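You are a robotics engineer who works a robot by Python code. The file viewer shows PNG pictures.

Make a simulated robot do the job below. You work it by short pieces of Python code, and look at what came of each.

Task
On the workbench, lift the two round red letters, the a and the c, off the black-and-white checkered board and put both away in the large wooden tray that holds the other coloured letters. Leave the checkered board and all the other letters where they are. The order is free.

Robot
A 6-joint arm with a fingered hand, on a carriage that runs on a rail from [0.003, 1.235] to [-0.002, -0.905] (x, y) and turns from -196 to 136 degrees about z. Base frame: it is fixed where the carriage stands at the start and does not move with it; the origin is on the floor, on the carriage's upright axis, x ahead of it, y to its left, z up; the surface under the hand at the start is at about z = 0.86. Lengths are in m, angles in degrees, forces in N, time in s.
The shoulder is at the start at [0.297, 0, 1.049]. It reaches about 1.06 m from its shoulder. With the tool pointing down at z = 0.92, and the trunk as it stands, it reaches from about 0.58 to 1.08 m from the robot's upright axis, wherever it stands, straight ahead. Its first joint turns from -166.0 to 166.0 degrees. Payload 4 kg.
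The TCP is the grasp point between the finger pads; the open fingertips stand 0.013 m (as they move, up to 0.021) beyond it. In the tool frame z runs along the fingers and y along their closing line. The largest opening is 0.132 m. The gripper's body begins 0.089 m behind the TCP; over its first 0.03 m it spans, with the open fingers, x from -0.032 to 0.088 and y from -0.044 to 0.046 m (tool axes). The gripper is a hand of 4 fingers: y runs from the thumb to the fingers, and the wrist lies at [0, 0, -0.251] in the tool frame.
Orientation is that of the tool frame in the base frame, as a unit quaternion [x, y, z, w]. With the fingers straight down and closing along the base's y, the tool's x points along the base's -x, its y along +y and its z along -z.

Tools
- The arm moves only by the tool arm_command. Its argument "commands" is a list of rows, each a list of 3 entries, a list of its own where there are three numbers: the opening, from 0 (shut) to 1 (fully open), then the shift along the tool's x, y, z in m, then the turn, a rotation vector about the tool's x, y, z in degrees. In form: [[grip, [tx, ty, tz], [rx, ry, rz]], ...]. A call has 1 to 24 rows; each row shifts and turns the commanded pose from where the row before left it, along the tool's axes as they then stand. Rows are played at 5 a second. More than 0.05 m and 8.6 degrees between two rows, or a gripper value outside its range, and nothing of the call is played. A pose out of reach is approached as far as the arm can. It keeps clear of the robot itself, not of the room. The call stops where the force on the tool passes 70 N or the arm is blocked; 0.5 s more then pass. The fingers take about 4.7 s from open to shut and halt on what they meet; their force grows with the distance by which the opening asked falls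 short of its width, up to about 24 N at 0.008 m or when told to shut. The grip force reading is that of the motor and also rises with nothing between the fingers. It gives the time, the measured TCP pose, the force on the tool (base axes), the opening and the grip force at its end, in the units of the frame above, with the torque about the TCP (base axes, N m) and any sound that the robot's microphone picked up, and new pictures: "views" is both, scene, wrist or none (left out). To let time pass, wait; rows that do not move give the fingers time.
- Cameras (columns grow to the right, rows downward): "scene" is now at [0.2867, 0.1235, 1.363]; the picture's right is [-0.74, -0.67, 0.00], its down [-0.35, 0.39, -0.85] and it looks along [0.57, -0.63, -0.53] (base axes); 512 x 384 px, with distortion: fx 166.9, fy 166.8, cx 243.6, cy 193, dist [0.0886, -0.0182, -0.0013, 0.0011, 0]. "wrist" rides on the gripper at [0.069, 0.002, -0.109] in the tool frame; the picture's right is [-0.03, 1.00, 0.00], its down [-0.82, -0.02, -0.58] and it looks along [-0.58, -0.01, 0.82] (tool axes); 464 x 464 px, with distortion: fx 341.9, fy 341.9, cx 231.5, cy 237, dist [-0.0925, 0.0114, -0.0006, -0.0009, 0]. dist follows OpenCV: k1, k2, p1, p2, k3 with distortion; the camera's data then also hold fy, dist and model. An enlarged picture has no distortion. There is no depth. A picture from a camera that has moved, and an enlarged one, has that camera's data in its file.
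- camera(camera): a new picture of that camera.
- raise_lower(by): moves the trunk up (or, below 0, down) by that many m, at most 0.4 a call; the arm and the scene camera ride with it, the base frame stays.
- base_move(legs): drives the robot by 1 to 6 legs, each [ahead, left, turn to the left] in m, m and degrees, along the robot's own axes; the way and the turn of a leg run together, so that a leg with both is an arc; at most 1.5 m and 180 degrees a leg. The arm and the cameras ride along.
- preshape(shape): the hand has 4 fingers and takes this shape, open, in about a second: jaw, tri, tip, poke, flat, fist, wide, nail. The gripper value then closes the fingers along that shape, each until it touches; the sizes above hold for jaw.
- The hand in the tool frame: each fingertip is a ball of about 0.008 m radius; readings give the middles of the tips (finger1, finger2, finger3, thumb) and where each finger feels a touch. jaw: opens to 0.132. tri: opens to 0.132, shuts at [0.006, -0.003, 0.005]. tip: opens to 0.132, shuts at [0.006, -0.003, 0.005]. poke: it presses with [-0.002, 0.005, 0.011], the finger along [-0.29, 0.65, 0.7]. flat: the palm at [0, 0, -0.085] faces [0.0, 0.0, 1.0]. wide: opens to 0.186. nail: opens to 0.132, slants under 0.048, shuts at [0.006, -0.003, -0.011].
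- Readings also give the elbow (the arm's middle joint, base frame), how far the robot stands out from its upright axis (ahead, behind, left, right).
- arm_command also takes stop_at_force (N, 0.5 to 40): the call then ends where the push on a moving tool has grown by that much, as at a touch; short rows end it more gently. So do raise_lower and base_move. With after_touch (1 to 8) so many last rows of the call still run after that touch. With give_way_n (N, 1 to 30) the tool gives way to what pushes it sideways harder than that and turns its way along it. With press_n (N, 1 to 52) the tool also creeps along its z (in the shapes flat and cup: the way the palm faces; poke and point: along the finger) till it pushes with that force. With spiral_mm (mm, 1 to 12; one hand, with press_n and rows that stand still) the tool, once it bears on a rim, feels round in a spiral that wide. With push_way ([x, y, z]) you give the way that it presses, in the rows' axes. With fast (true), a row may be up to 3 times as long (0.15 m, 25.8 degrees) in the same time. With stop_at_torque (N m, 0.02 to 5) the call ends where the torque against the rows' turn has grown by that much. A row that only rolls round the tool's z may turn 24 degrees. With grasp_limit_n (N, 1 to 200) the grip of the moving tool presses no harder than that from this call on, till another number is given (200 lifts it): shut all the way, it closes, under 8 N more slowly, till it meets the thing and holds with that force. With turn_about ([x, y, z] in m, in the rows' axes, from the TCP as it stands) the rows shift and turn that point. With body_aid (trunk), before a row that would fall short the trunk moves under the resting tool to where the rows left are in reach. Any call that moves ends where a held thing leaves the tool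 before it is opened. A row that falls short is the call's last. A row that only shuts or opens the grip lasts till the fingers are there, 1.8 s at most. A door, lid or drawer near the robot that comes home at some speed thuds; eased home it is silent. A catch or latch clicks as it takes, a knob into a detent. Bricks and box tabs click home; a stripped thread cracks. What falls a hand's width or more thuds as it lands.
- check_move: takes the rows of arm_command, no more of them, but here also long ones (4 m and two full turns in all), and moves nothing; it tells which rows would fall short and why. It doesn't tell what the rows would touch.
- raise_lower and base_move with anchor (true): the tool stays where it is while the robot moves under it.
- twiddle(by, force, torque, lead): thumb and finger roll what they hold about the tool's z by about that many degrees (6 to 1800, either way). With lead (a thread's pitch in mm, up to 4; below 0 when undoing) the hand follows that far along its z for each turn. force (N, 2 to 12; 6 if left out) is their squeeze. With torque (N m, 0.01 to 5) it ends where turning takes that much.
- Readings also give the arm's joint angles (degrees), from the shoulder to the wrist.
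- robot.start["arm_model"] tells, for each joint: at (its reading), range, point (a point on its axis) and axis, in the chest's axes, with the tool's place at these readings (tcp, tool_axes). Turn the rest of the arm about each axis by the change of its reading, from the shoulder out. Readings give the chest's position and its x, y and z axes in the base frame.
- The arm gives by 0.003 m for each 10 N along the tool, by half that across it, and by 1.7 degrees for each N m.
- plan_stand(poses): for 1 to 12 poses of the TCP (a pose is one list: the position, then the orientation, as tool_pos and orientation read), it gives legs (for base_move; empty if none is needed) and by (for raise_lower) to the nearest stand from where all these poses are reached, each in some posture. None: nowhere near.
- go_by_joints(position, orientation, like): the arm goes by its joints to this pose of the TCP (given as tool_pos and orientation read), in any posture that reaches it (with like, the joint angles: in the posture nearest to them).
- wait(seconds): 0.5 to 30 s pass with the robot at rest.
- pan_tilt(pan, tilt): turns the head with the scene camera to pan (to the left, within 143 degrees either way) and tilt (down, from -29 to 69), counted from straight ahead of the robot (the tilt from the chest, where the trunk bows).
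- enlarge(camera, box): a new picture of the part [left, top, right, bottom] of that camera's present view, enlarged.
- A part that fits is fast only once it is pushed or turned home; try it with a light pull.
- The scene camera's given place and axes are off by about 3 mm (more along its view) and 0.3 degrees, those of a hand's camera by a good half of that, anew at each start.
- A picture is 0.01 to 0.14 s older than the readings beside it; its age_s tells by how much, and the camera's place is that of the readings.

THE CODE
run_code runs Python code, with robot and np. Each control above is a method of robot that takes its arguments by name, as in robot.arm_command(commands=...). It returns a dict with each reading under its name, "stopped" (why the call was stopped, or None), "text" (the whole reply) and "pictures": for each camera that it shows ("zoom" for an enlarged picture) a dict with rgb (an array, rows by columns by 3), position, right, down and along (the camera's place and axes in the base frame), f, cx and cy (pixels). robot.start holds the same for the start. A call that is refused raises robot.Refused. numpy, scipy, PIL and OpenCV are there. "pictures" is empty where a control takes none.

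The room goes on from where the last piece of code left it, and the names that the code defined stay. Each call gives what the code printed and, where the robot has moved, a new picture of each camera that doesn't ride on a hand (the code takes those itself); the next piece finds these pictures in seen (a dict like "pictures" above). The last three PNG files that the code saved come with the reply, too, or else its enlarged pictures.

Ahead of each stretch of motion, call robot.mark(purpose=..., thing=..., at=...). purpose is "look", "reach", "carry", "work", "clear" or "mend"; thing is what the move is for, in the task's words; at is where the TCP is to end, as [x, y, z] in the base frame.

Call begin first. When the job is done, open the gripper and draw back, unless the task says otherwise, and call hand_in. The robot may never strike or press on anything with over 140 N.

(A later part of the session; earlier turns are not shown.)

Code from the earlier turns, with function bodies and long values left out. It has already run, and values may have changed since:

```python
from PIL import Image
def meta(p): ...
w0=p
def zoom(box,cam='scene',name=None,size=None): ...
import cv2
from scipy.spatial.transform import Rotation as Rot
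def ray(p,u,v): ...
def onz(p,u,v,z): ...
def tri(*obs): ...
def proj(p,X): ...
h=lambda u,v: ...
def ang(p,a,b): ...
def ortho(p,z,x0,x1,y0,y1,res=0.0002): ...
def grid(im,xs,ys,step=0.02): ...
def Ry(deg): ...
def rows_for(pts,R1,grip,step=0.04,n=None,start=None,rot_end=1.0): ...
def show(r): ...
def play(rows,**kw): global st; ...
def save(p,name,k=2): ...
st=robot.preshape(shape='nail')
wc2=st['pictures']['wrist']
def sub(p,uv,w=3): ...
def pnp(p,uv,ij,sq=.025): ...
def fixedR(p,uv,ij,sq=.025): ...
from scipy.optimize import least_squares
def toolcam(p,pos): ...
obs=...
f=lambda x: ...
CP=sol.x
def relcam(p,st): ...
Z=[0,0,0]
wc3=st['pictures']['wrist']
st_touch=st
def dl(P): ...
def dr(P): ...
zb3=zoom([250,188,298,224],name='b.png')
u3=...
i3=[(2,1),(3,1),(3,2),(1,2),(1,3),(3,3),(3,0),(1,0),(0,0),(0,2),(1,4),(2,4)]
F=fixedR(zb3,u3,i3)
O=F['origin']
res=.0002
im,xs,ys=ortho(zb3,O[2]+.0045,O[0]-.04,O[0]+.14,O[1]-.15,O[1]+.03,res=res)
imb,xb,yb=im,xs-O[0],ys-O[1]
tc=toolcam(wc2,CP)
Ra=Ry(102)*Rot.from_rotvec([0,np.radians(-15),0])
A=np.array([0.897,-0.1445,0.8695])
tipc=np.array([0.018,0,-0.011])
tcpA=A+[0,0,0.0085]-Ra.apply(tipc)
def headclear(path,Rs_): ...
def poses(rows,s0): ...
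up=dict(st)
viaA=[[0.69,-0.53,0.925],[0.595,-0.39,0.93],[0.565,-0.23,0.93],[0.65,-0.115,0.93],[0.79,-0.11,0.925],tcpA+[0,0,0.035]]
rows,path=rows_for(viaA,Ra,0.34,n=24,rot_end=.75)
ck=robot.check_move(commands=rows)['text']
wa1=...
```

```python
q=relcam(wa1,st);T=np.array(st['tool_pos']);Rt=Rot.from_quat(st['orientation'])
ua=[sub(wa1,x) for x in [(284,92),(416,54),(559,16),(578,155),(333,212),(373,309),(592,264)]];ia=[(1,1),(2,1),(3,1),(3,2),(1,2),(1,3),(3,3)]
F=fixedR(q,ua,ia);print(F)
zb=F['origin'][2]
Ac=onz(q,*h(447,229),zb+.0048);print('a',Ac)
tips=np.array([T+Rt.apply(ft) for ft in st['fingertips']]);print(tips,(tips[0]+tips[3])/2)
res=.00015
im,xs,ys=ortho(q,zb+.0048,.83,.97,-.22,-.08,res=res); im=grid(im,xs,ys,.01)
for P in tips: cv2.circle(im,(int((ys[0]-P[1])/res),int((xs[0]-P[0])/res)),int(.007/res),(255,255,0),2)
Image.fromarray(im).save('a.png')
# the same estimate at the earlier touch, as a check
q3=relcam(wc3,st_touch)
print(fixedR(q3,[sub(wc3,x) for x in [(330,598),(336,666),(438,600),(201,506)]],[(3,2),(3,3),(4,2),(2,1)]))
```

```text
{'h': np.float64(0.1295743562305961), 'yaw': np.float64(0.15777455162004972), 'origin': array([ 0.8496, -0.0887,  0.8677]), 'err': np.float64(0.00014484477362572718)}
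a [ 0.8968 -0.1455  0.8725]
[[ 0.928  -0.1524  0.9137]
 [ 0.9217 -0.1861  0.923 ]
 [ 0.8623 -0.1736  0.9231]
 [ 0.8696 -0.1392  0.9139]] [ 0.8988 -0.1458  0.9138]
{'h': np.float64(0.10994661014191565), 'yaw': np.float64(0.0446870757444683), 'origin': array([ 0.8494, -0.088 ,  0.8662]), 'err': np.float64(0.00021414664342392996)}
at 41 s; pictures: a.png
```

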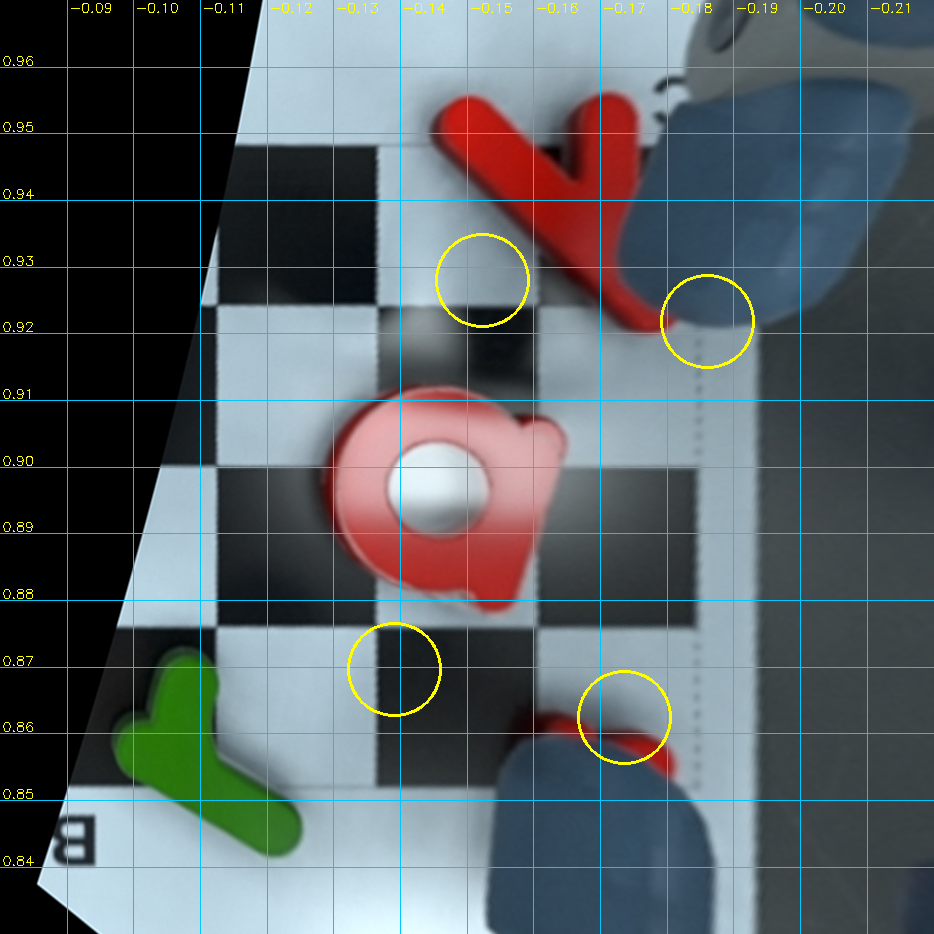

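```python
f2=lambda x:np.concatenate([proj(toolcam(w0,[x[0],x[1],-.113]),t)-h(*uv) for t,uv in obs])
sol=least_squares(f2,[.068,.002]);CP=np.r_[sol.x,-.113];print(CP,f2(sol.x))
q=relcam(wa1,st);F=fixedR(q,ua,ia);zb=F['origin'][2];Ac=onz(q,*h(447,229),zb+.0048);print(zb,Ac)
mid=(tips[0]+tips[3])/2+Rt.apply([0,0,.003])
d=np.r_[(Ac-mid)[:2],0.8695+0.0085+0.004-tips[0][2]];print(d)
rows,_=rows_for([T+d],Rt,0.32,n=5)
play(rows,stop_at_force=3,views='wrist')
wa2=st['pictures']['wrist'];save(wa2,'w.png')
q=relcam(wa2,st);T=np.array(st['tool_pos']);Rt=Rot.from_quat(st['orientation'])
tips=np.array([T+Rt.apply(ft) for ft in st['fingertips']]);print(tips)
im,xs,ys=ortho(q,.8743,.83,.97,-.22,-.08,res=res); im=grid(im,xs,ys,.01)
for P in tips: cv2.circle(im,(int((ys[0]-P[1])/res),int((xs[0]-P[0])/res)),int(.007/res),(255,255,0),2)
Image.fromarray(im).save('a.png')
zf=zoom([255,185,300,219],name='b.png')
```

```text
[ 0.0676  0.0019 -0.113 ] [-5.6619  1.1786 -1.2984 -1.9071  3.4676 -1.9133  3.0022 -2.1907 -5.6042
 -0.6704 -4.5525 -1.1083  6.5335 -0.8996  4.5944 -0.9512]
0.8704514308816479 [ 0.8973 -0.1434  0.8753]
[-0.0014  0.0032 -0.0317]
stopped None
time 43.0
tool_pos [0.8911, -0.1628, 0.8773]
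orientation [0.774, 0.62, -0.1, 0.08]
contact_force [0.0, 0.1, -0.3]
grip_width 0.0426
grasp_force 0.1
fingertips [[0.0181, 0.0283, -0.0108], [-0.0179, 0.0283, -0.0111], [-0.0178, -0.0289, -0.0111], [0.0181, -0.03, -0.0104]]
joint angles [9.3, 41.2, 0.0, 90.6, -19.3, 50.6, 15.8]
elbow [0.6025, -0.0518, 1.3404]
[[ 0.9231 -0.1492  0.8831]
 [ 0.9156 -0.1831  0.8926]
 [ 0.8598 -0.1705  0.8926]
 [ 0.8662 -0.1366  0.8828]]
at 43 s; pictures: scene, w.png, a.png, b.png
```

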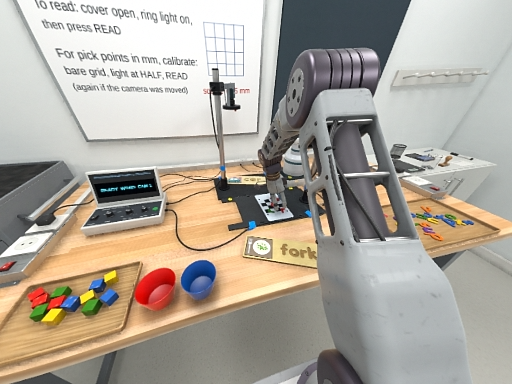

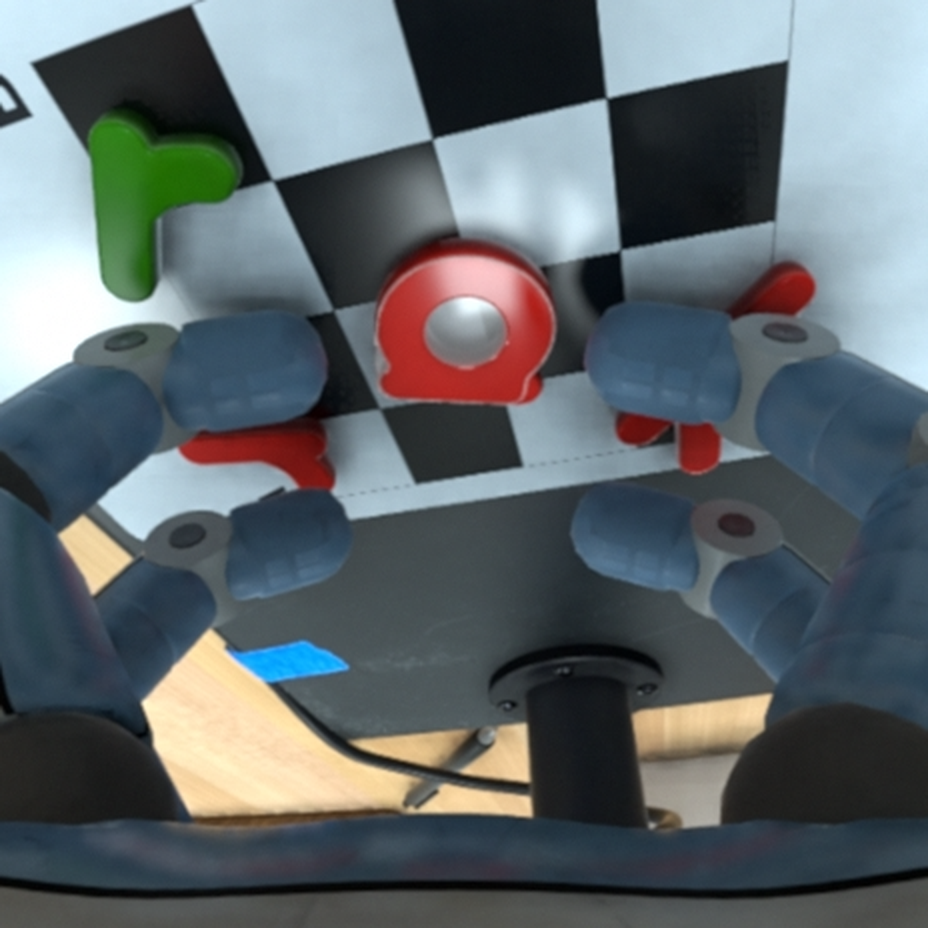

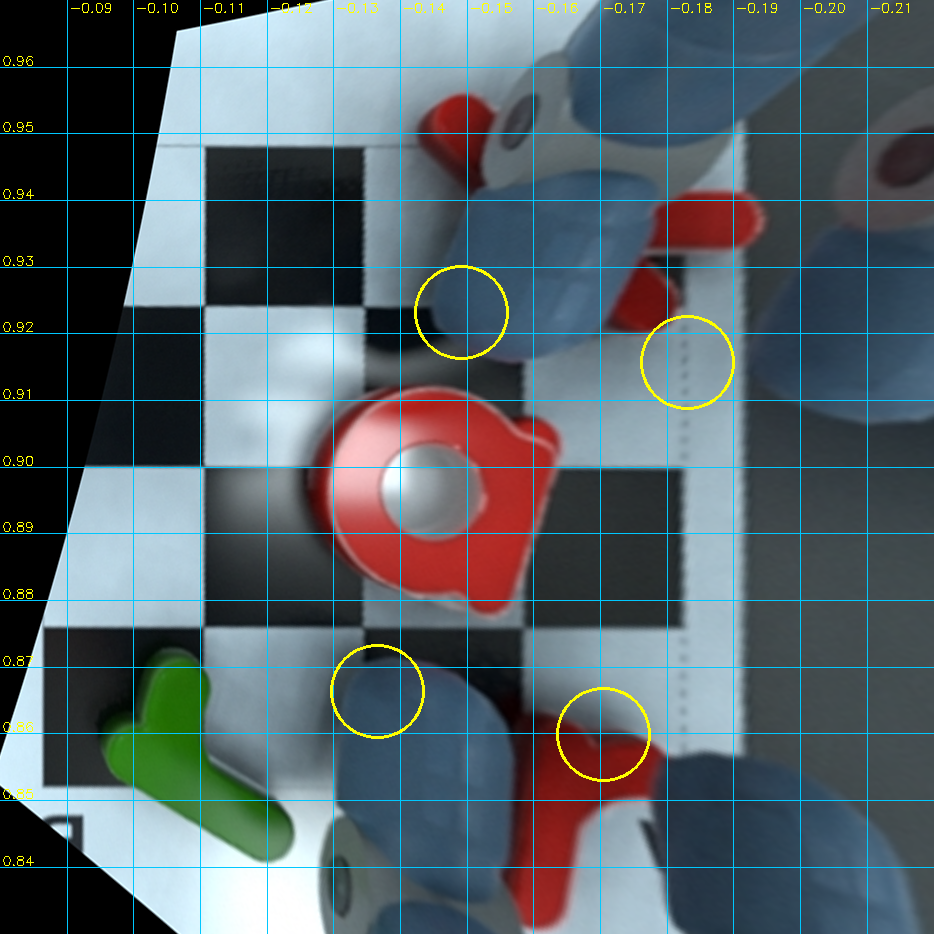

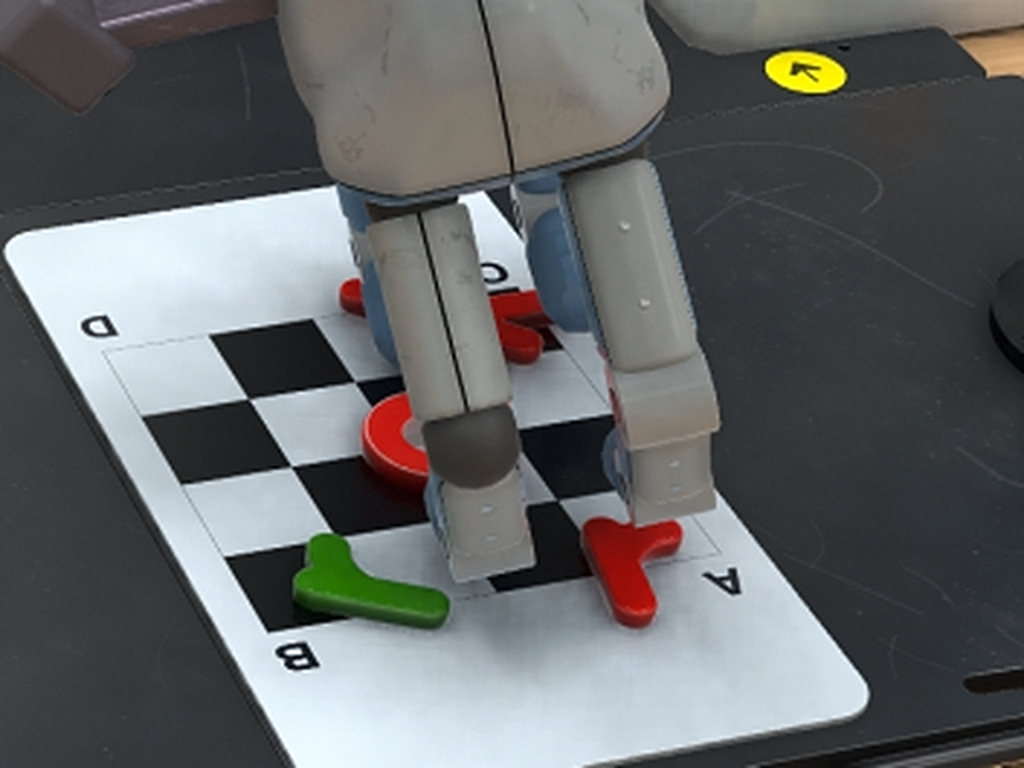

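```python
dn=Rt.inv().apply([0,0,-1]).tolist()
stp=Rt.inv().apply([0.0006,-0.0003,-0.0012]).tolist()
play([[0.32,stp,Z]]*2+[[0.32,Z,Z]]*4,press_n=3,push_way=dn,views='wrist')
print(st.get('mean force'))
save(st['pictures']['wrist'],'w.png')
```

```text
stopped None
time 44.4
tool_pos [0.8925, -0.1631, 0.8724]
orientation [0.774, 0.62, -0.099, 0.081]
contact_force [-0.4, -0.1, 3.4]
grip_width 0.0425
grasp_force 0.0
fingertips [[0.0181, 0.0283, -0.0108], [-0.0179, 0.0283, -0.0111], [-0.0178, -0.0289, -0.0111], [0.0181, -0.03, -0.0104]]
joint angles [9.4, 41.7, 0.0, 90.5, -19.3, 50.0, 15.9]
elbow [0.6022, -0.0516, 1.3393]
touch [[0.0231, 0.0235, -0.0024], None, None, None]
[0.26, -0.69, 2.58]
at 44 s; pictures: scene, w.png
```

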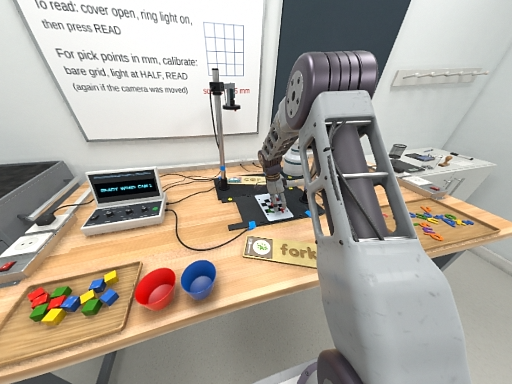

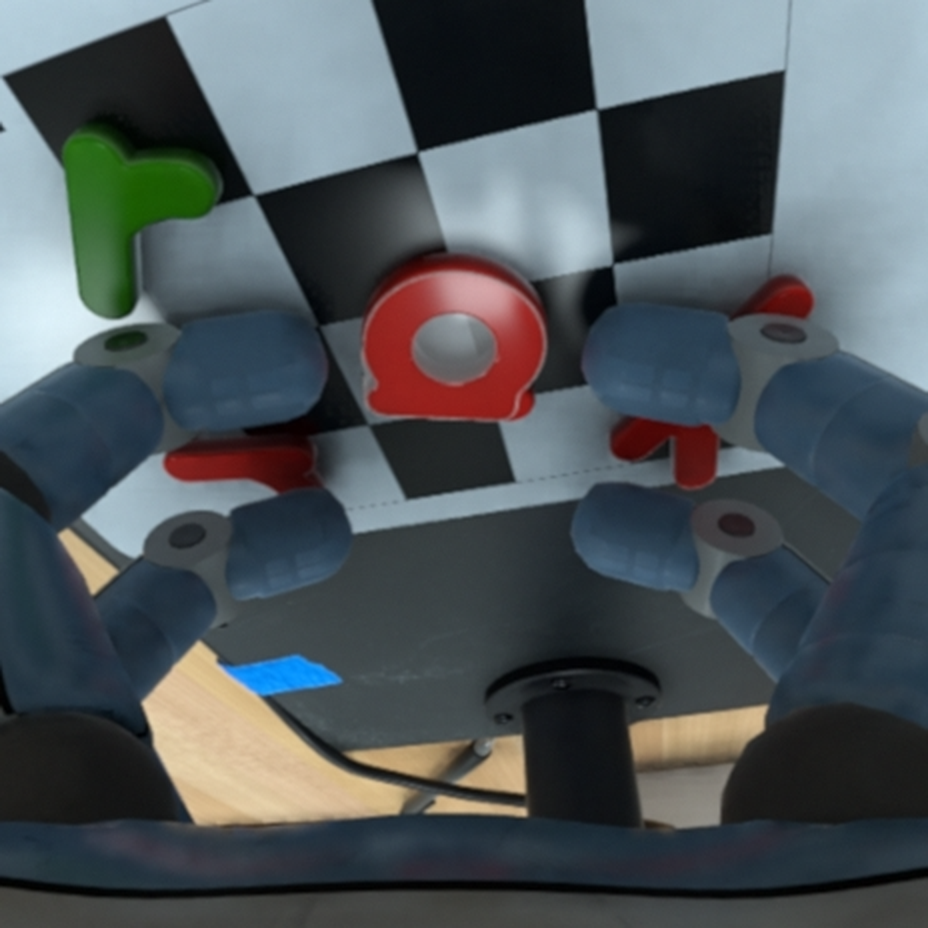

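```python
play([[0,Z,Z]]*2,press_n=3,push_way=dn,grasp_limit_n=5,views='wrist')
wa3=st['pictures']['wrist'];save(wa3,'a.png')
t=st.get('touch')
if t and t[0] and t[3] and 0.025<st['grip_width']<0.036:
    robot.mark(purpose='carry',thing='red letter a',at=[0.598,-0.562,0.866])
    play([[0,(-0.008*np.array(dn)).tolist(),Z]]*4,views='wrist')
    wa4=st['pictures']['wrist'];save(wa4,'w.png')
zf=zoom([255,180,305,219],name='b.png')
```

```text
stopped None
time 46.8
tool_pos [0.8925, -0.1621, 0.8731]
orientation [0.774, 0.621, -0.099, 0.08]
contact_force [-0.3, 0.7, 5.2]
grip_width 0.0133
grasp_force 5.2
fingertips [[0.0183, 0.0214, -0.0103], [-0.0182, 0.0068, -0.0121], [-0.0177, -0.0061, -0.0121], [0.0185, -0.0198, -0.0115]]
joint angles [9.4, 41.8, 0.0, 90.4, -19.2, 50.2, 15.8]
elbow [0.6055, -0.0515, 1.3361]
touch [[0.0193, 0.0159, -0.0066], None, None, [0.019, -0.0151, -0.0066]]
at 47 s; pictures: scene, a.png, b.png
```

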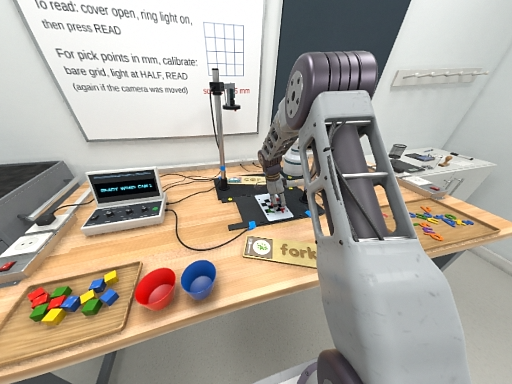

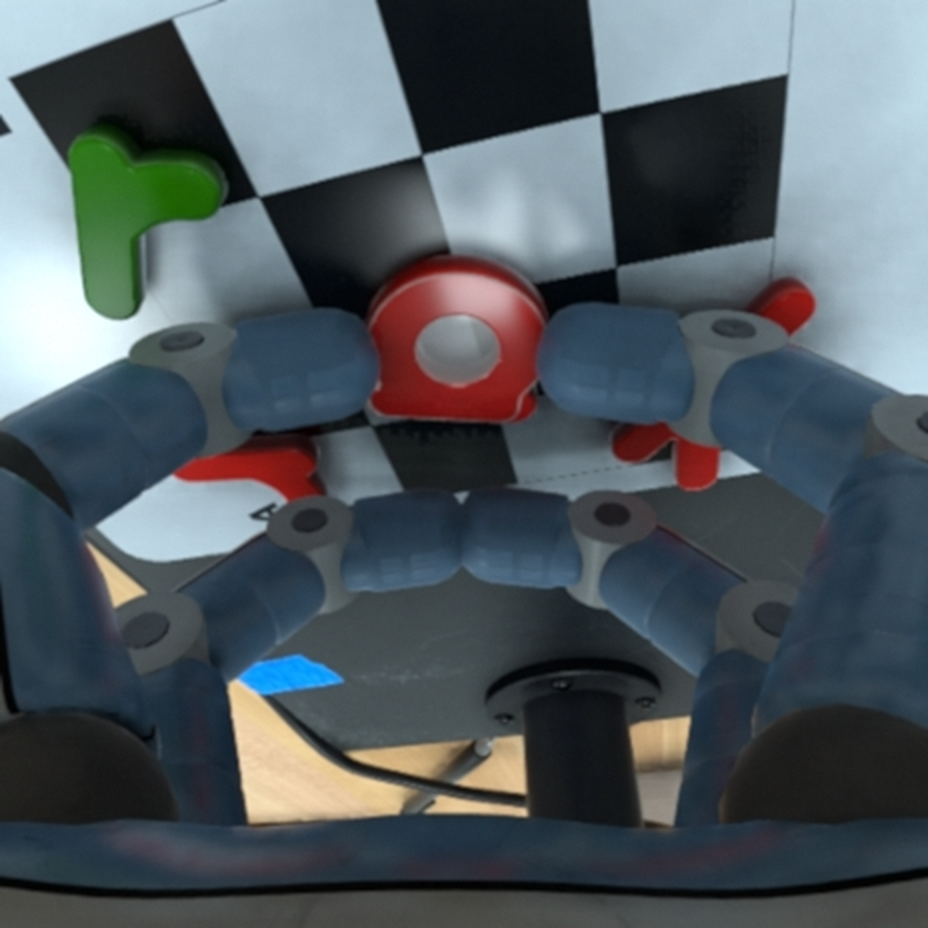

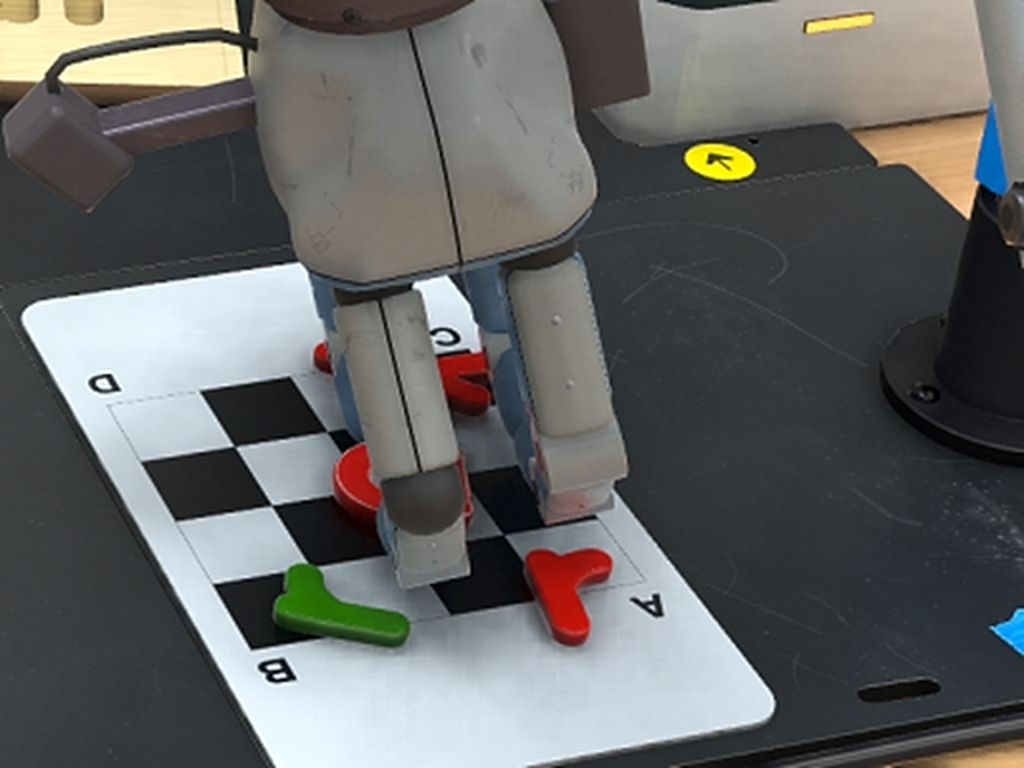

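```python
robot.mark(purpose='carry',thing='red letter a',at=[0.598,-0.562,0.866])
play([[0,(-0.008*np.array(dn)).tolist(),Z]]*4,views='wrist')
wa4=st['pictures']['wrist'];save(wa4,'w.png')
zf=zoom([255,180,305,219],name='b.png')
```

```text
stopped None
time 47.9
tool_pos [0.8908, -0.1616, 0.9028]
orientation [0.773, 0.621, -0.1, 0.082]
contact_force [0.6, -0.5, 0.5]
grip_width 0.0118
grasp_force 2.9
fingertips [[0.0183, 0.0214, -0.0103], [-0.0183, 0.0055, -0.0107], [-0.0177, -0.0061, -0.0121], [0.0179, -0.0204, -0.0101]]
joint angles [9.3, 39.4, 0.0, 89.7, -18.5, 53.2, 14.7]
elbow [0.5915, -0.0478, 1.3518]
touch [[0.0191, 0.0163, -0.0044], None, None, [0.0188, -0.0146, -0.0026]]
at 48 s; pictures: scene, w.png, b.png
```

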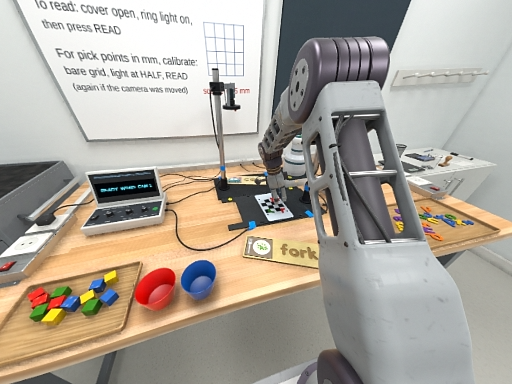

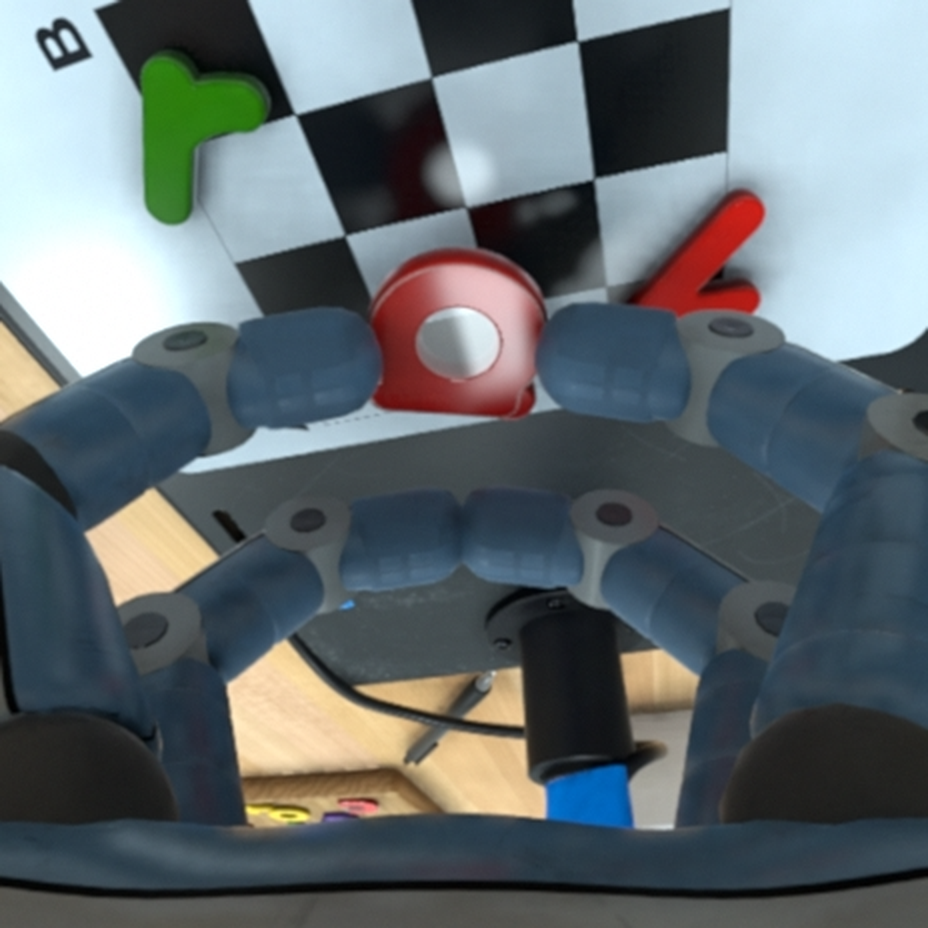

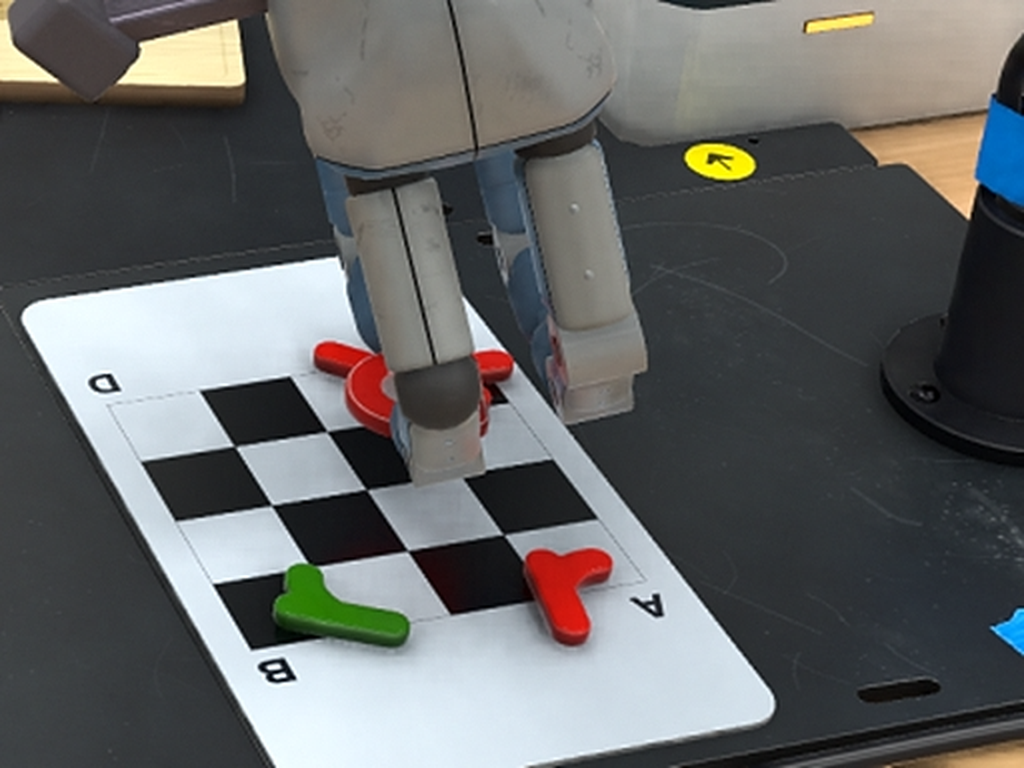

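```python
Rp=Ry(2)*Rot.from_rotvec([0,np.radians(-15),0])
tcpP=np.array([0.581,-0.565,0.864+0.0085])-Rp.apply(tipc);print(tcpP)
viaB=[[0.79,-0.115,0.912],[0.665,-0.125,0.915],[0.60,-0.25,0.915],[0.595,-0.41,0.92],tcpP+[0,0,0.04]]
rows,path=rows_for(viaB,Rp,0,n=24)
hc=headclear(*poses(rows,st));print(hc,max(np.linalg.norm(r_[1]) for r_ in rows))
ck=robot.check_move(commands=rows)['text'];print(ck)
if ck.startswith('every') and hc.min()>.04:
    play(rows,views='wrist')
    wt2=st['pictures']['wrist'];save(wt2,'w.png')
    q=relcam(wt2,st);T=np.array(st['tool_pos']);Rt=Rot.from_quat(st['orientation'])
    im,xs,ys=ortho(q,.870,.5,.76,-.70,-.46,res=.0003); im=grid(im,xs,ys,.02)
    for ft,rad in [((x,y,-.008),.008) for x in(-.018,.018) for y in(-.047,-.028,.028,.047)]+[((.018,0,-.005),.016)]:
        P=T+Rt.apply(ft);cv2.circle(im,(int((ys[0]-P[1])/.0003),int((xs[0]-P[0])/.0003)),int(rad/.0003),(255,255,255),2)
    Image.fromarray(im).save('a.png')
```

```text
[ 0.6012 -0.5657  0.8665]
[0.0549 0.0613 0.0704 0.0778 0.0821 0.0814 0.0772 0.0726 0.0712 0.0753
 0.0843 0.079  0.0729 0.0813 0.1001 0.1251 0.15   0.1705 0.1879 0.2026
 0.2152 0.2259 0.2321 0.235 ] 0.033788510064701384
every row is in reach
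fingertips at the last pose, as now bent (base frame): [[0.585, -0.546, 0.912], [0.619, -0.562, 0.921], [0.618, -0.574, 0.922], [0.584, -0.587, 0.911]]
stopped stopped in row 11: the held thing left the tool; the commanded pose is now the measured one
time 50.2
tool_pos [0.6344, -0.1588, 0.9125]
orientation [0.504, 0.854, -0.062, 0.112]
contact_force [0.2, 0.5, 0.1]
grip_width 0.0044
grasp_force 0.0
fingertips [[0.0177, 0.015, -0.0113], [-0.0173, 0.0068, -0.0099], [-0.0187, -0.007, -0.0099], [0.0176, -0.0119, -0.011]]
joint angles [18.9, 8.2, 0.0, 141.9, -27.6, 20.9, -22.7]
elbow [0.3902, -0.0288, 1.4624]
at 50 s; pictures: scene, w.png, a.png
```

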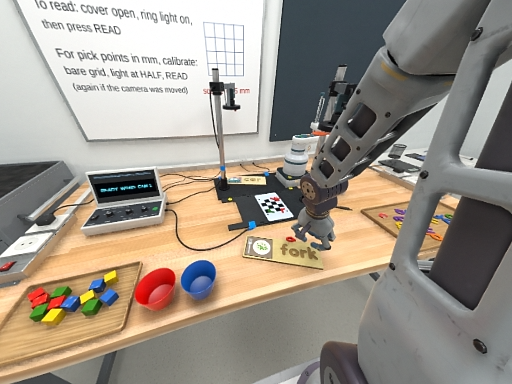

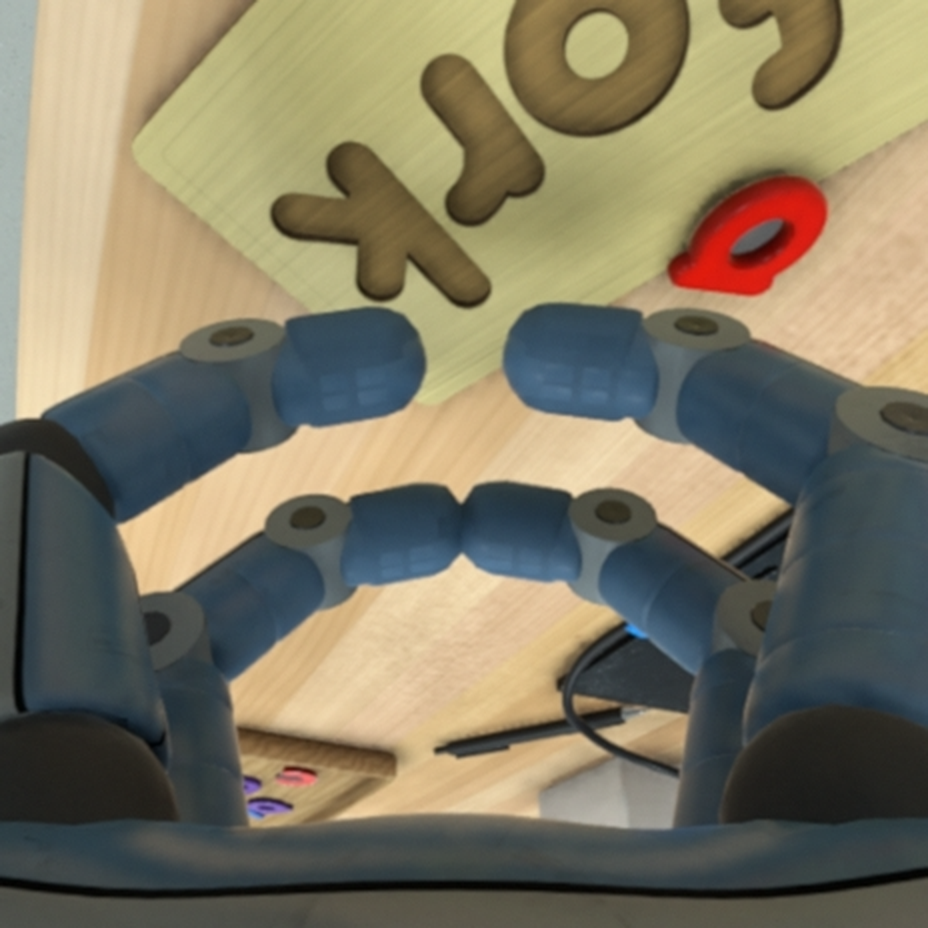

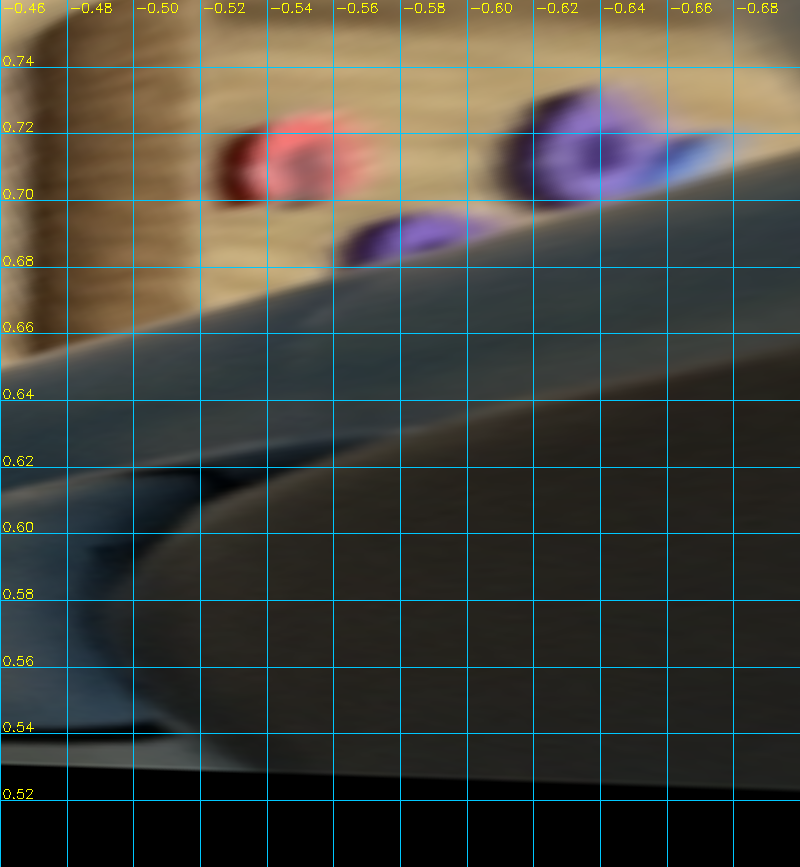

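```python
print(st['text'])
wd=robot.camera(camera='wrist')['pictures']['wrist'];save(wd,'w.png')
zd=zoom([320,60,440,180],cam='wrist',name='a.png')
zs=zoom([275,227,307,251],name='b.png')
```

```text
time: 50.2
tool_pos: [0.6344, -0.1588, 0.9125]
orientation: [0.504, 0.854, -0.062, 0.112]
contact_force: [0.2, 0.5, 0.1]
moment: [0.03, 0.0, 0.0]
grip_width: 0.0044
grasp_force: 0.0
shape: nail
fingertips: [[0.0177, 0.015, -0.0113], [-0.0173, 0.0068, -0.0099], [-0.0187, -0.007, -0.0099], [0.0176, -0.0119, -0.011]]
joint angles: [18.9, 8.2, 0.0, 141.9, -27.6, 20.9, -22.7]
elbow: [0.3902, -0.0288, 1.4624]
joints allow a turn about the tool's z of: [190.0, -150.0]
trunk travel left (down, up): [-0.364, 0.264]
robot x, y, heading: [0.0014, -0.0066, -0.2]
stands out: [0.695, 0.3, 1.465, 1.135]
chest position: [0.2965, 0.0004, 1.0489]
chest axes: [[1.0, 0.0001, 0.0], [-0.0001, 1.0, -0.0001], [0.0, 0.0001, 1.0]]
head pan, tilt: [-15.1, 33.0]
stopped in row 11: the held thing left the tool; the commanded pose is now the measured one
at 50 s; pictures: w.png, a.png, b.png
```

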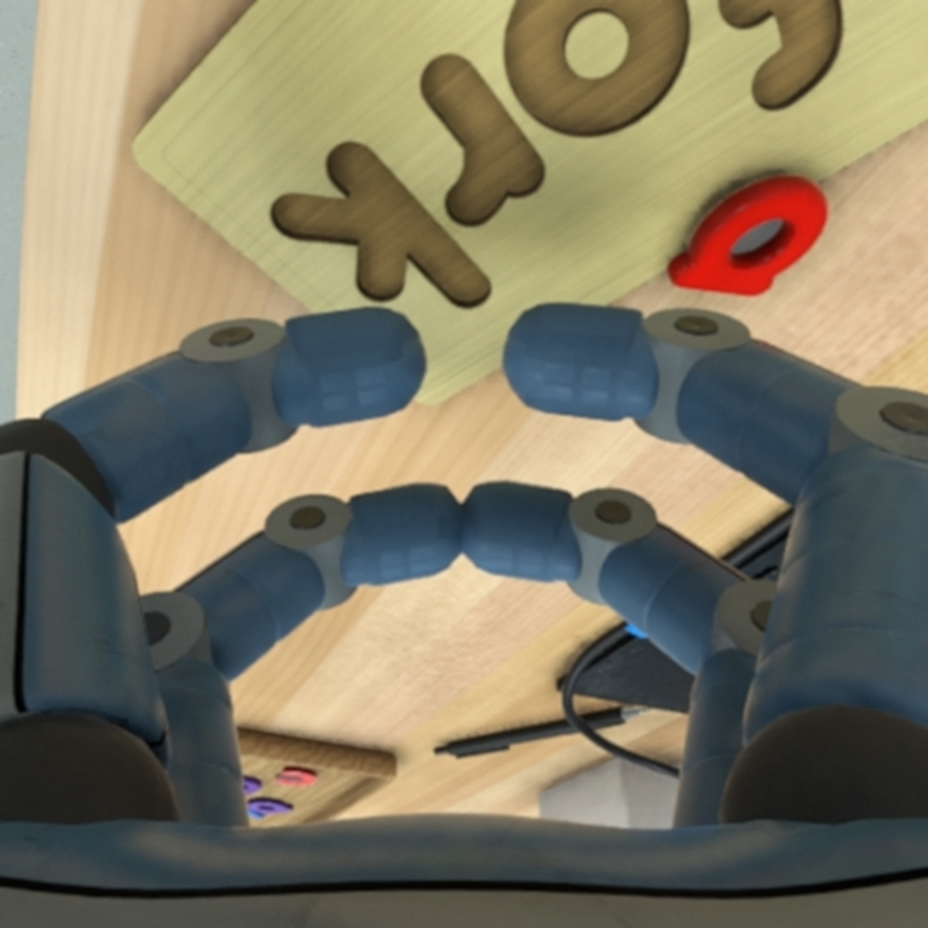

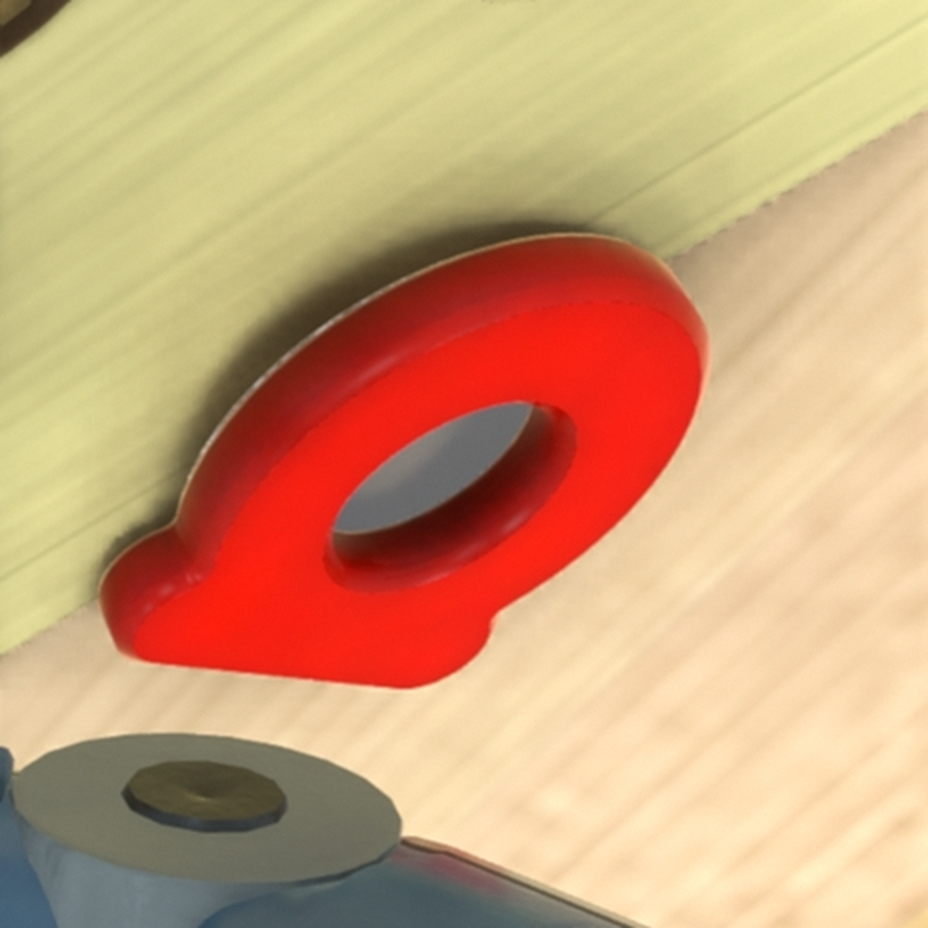

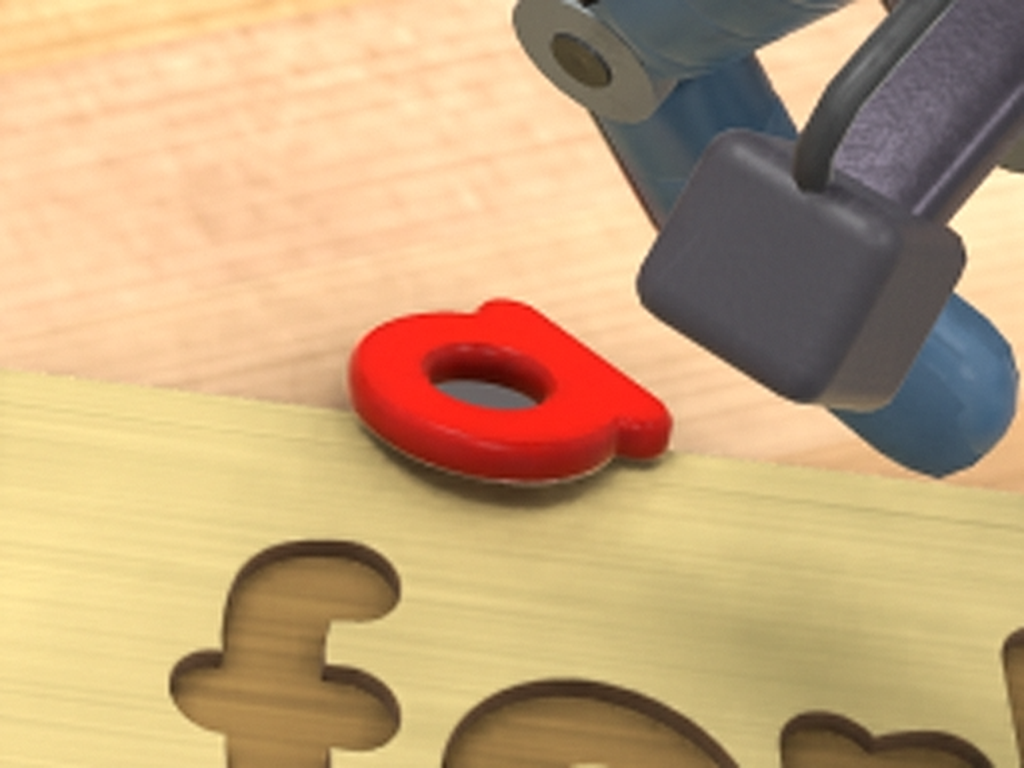

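```python
qd=relcam(zd,st);qw=relcam(wd,st);st_d=st
Hc,e=tri((qd,*h(452,494)),(zs,*h(489,377)));print('hole',Hc,e)
S1,e=tri((qd,*h(168,628)),(zs,*h(645,415)));print('s1',S1,e)
S2,e=tri((qd,*h(440,660)),(zs,*h(506,312)));print('s2',S2,e)
N1,e=tri((qd,*h(203,578)),(zs,*h(615,420)));print('n1',N1,e)
N2,e=tri((qd,*h(493,617)),(zs,*h(477,314)));print('n2',N2,e)
print('f top',tri((qw,*h(780,80)),(zs,*h(370,592))),'o top',tri((qw,*h(640,121)),(zs,*h(590,680))))
zs2=zoom([235,225,335,280],name='b.png')
for zb in (.866,.868,.87):
    E1=onz(qd,*h(0,657),zb);E2=onz(qd,*h(927,110),zb);E3=onz(zs,*h(0,371),zb);E4=onz(zs,*h(1023,492),zb)
    u=(E2-E1)/np.linalg.norm(E2-E1);n=np.array([u[1],-u[0],0])
    print(zb,u,(Hc-E1)@n,(Hc-E3)@n,(Hc-E4)@n)
# circle fit in the wrist picture: hole rim on the top face, and outer rim of the top face
hole=[(326,555),(345,500),(400,445),(470,410),(525,401),(568,412),(578,440),(555,490),(500,545),(430,582),(375,592),(338,582)]
outer=[(215,545),(260,475),(330,410),(420,355),(520,313),(600,301),(665,313),(700,350),(700,400),(670,465),(610,535),(540,588)]
hs=[(423,365),(440,349),(480,343),(525,355),(556,385),(540,404),(505,411),(460,402),(432,384)]
def resid(x):
    c=x[:3];nn=np.array([x[3],x[4],1]);nn/=np.linalg.norm(nn);out=[]
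    for p,pts,rad,off in((qd,hole,x[5],0),(qd,outer,x[6],0),(zs,hs,x[5],np.r_[x[7:9],0])):
        for uv in pts:
            o,d=ray(p,*h(*uv));o=o+off;P=o+d*((c-o)@nn)/(d@nn);out.append(np.linalg.norm(P-c)-rad)
    return np.r_[out,(x[5]+x[6]-.0228)*3,x[7:9]*.05]
so=least_squares(resid,np.r_[Hc,.25,-.15,.008,.015,0,0],x_scale=[.01]*3+[1,1]+[.01]*4);print(so.x,np.abs(so.fun).max())
nn=np.r_[so.x[3:5],1];nn/=np.linalg.norm(nn);print(nn,np.degrees(np.arccos(nn[2])))
```

```text
hole [ 0.6881 -0.1149  0.8726] [0.0013, 0.0013]
s1 [ 0.6778 -0.1295  0.8737] [0.0009, 0.0009]
s2 [ 0.7058 -0.1284  0.8609] [0.0012, 0.0012]
n1 [ 0.6773 -0.1255  0.8741] [0.0013, 0.0013]
n2 [ 0.7043 -0.1233  0.8636] [0.0013, 0.0013]
f top (array([ 0.6653, -0.0878,  0.8711]), [0.0004, 0.0004]) o top (array([ 0.6475, -0.1065,  0.8707]), [0.0011, 0.0011])
0.866 [0.4108 0.9117 0.    ] 0.003350817624812698 0.0006374806390348261 0.00011959517389449422
0.868 [0.4108 0.9117 0.    ] 0.00482357030651762 0.0024864706189989872 0.001970678043190496
0.87 [0.4108 0.9117 0.    ] 0.0062963229882224804 0.004335460598963342 0.0038217609124863963
[ 0.6878 -0.1158  0.871   0.3098 -0.1269  0.0078  0.015  -0.0031  0.0004] 0.00035993700170465406
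[ 0.2938 -0.1204  0.9483] 18.509441946864253
at 50 s; pictures: b.png
```

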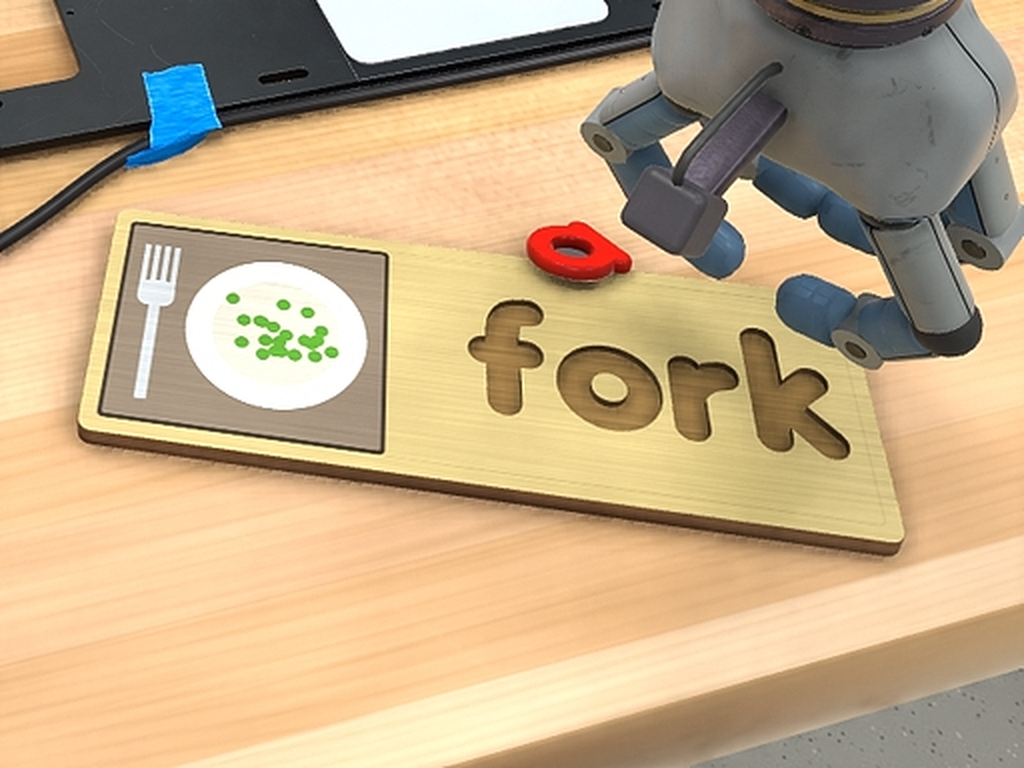

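```python
zz=zoom([300,255,332,275],name='a.png')
P=onz(zs2,*h(500,485),.868);o,d=ray(zs2,*h(500,500));n_=np.array([.9117,-.4108,0]);print('thick',.868-(o+d*((P-o)@n_)/(d@n_))[2])
Rg=Ry(-2)*Rot.from_rotvec([np.radians(-9),0,0]);print(Rg.apply([0,1,0]))
Am=np.array([0.6875,-0.1155,0.8728])
tcpG=Am-Rg.apply(tipc);W=tcpG+Rg.apply([0,0,-.251]);print(tcpG,W)
def clear3(W,zs_,shift=0):
    S=np.array([.297,0,zs_]);u=np.r_[(W-S)[:2],0];L=np.linalg.norm(u);u/=L;dz=W[2]-zs_;D=np.hypot(L,dz)
    sl=np.arccos((.378**2+D*D-.426**2)/(2*.378*D))-np.arctan2(dz,L)+np.radians(6)
    f=-u*np.cos(sl)+np.array([0,0,np.sin(sl)])
    a=np.linspace(0,6.28,24);los=np.array([.73,-.66,-.19])*shift
    pts=np.vstack([np.c_[.75+.047*np.cos(a),-.225+.047*np.sin(a),1.24+0*a],np.c_[.775+.02*np.cos(a),-.198+.02*np.sin(a),1.225+0*a],[[.725,-.25,1.21]]])+los
    v=pts-W;t=np.clip(v@f,0,.38);return (np.linalg.norm(v-t[:,None]*f,axis=1)-.065).min()
for zs_ in (1.049,.9,.85,.8): print(zs_,[round(clear3(W+[0,0,dz],zs_,sh),3) for dz in(0,.02) for sh in(-.04,0,.04)])
```

```text
thick 0.007555183670212351
[-0.0345  0.9871  0.1564]
[ 0.7054 -0.1132  0.8619] [ 0.7068 -0.1524  1.1098]
1.049 [np.float64(-0.005), np.float64(0.026), np.float64(0.058), np.float64(-0.009), np.float64(0.021), np.float64(0.051)]
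0.9 [np.float64(0.037), np.float64(0.057), np.float64(0.077), np.float64(0.026), np.float64(0.044), np.float64(0.062)]
0.85 [np.float64(0.049), np.float64(0.064), np.float64(0.079), np.float64(0.035), np.float64(0.048), np.float64(0.062)]
0.8 [np.float64(0.057), np.float64(0.066), np.float64(0.079), np.float64(0.04), np.float64(0.049), np.float64(0.062)]
at 50 s; pictures: a.png
```

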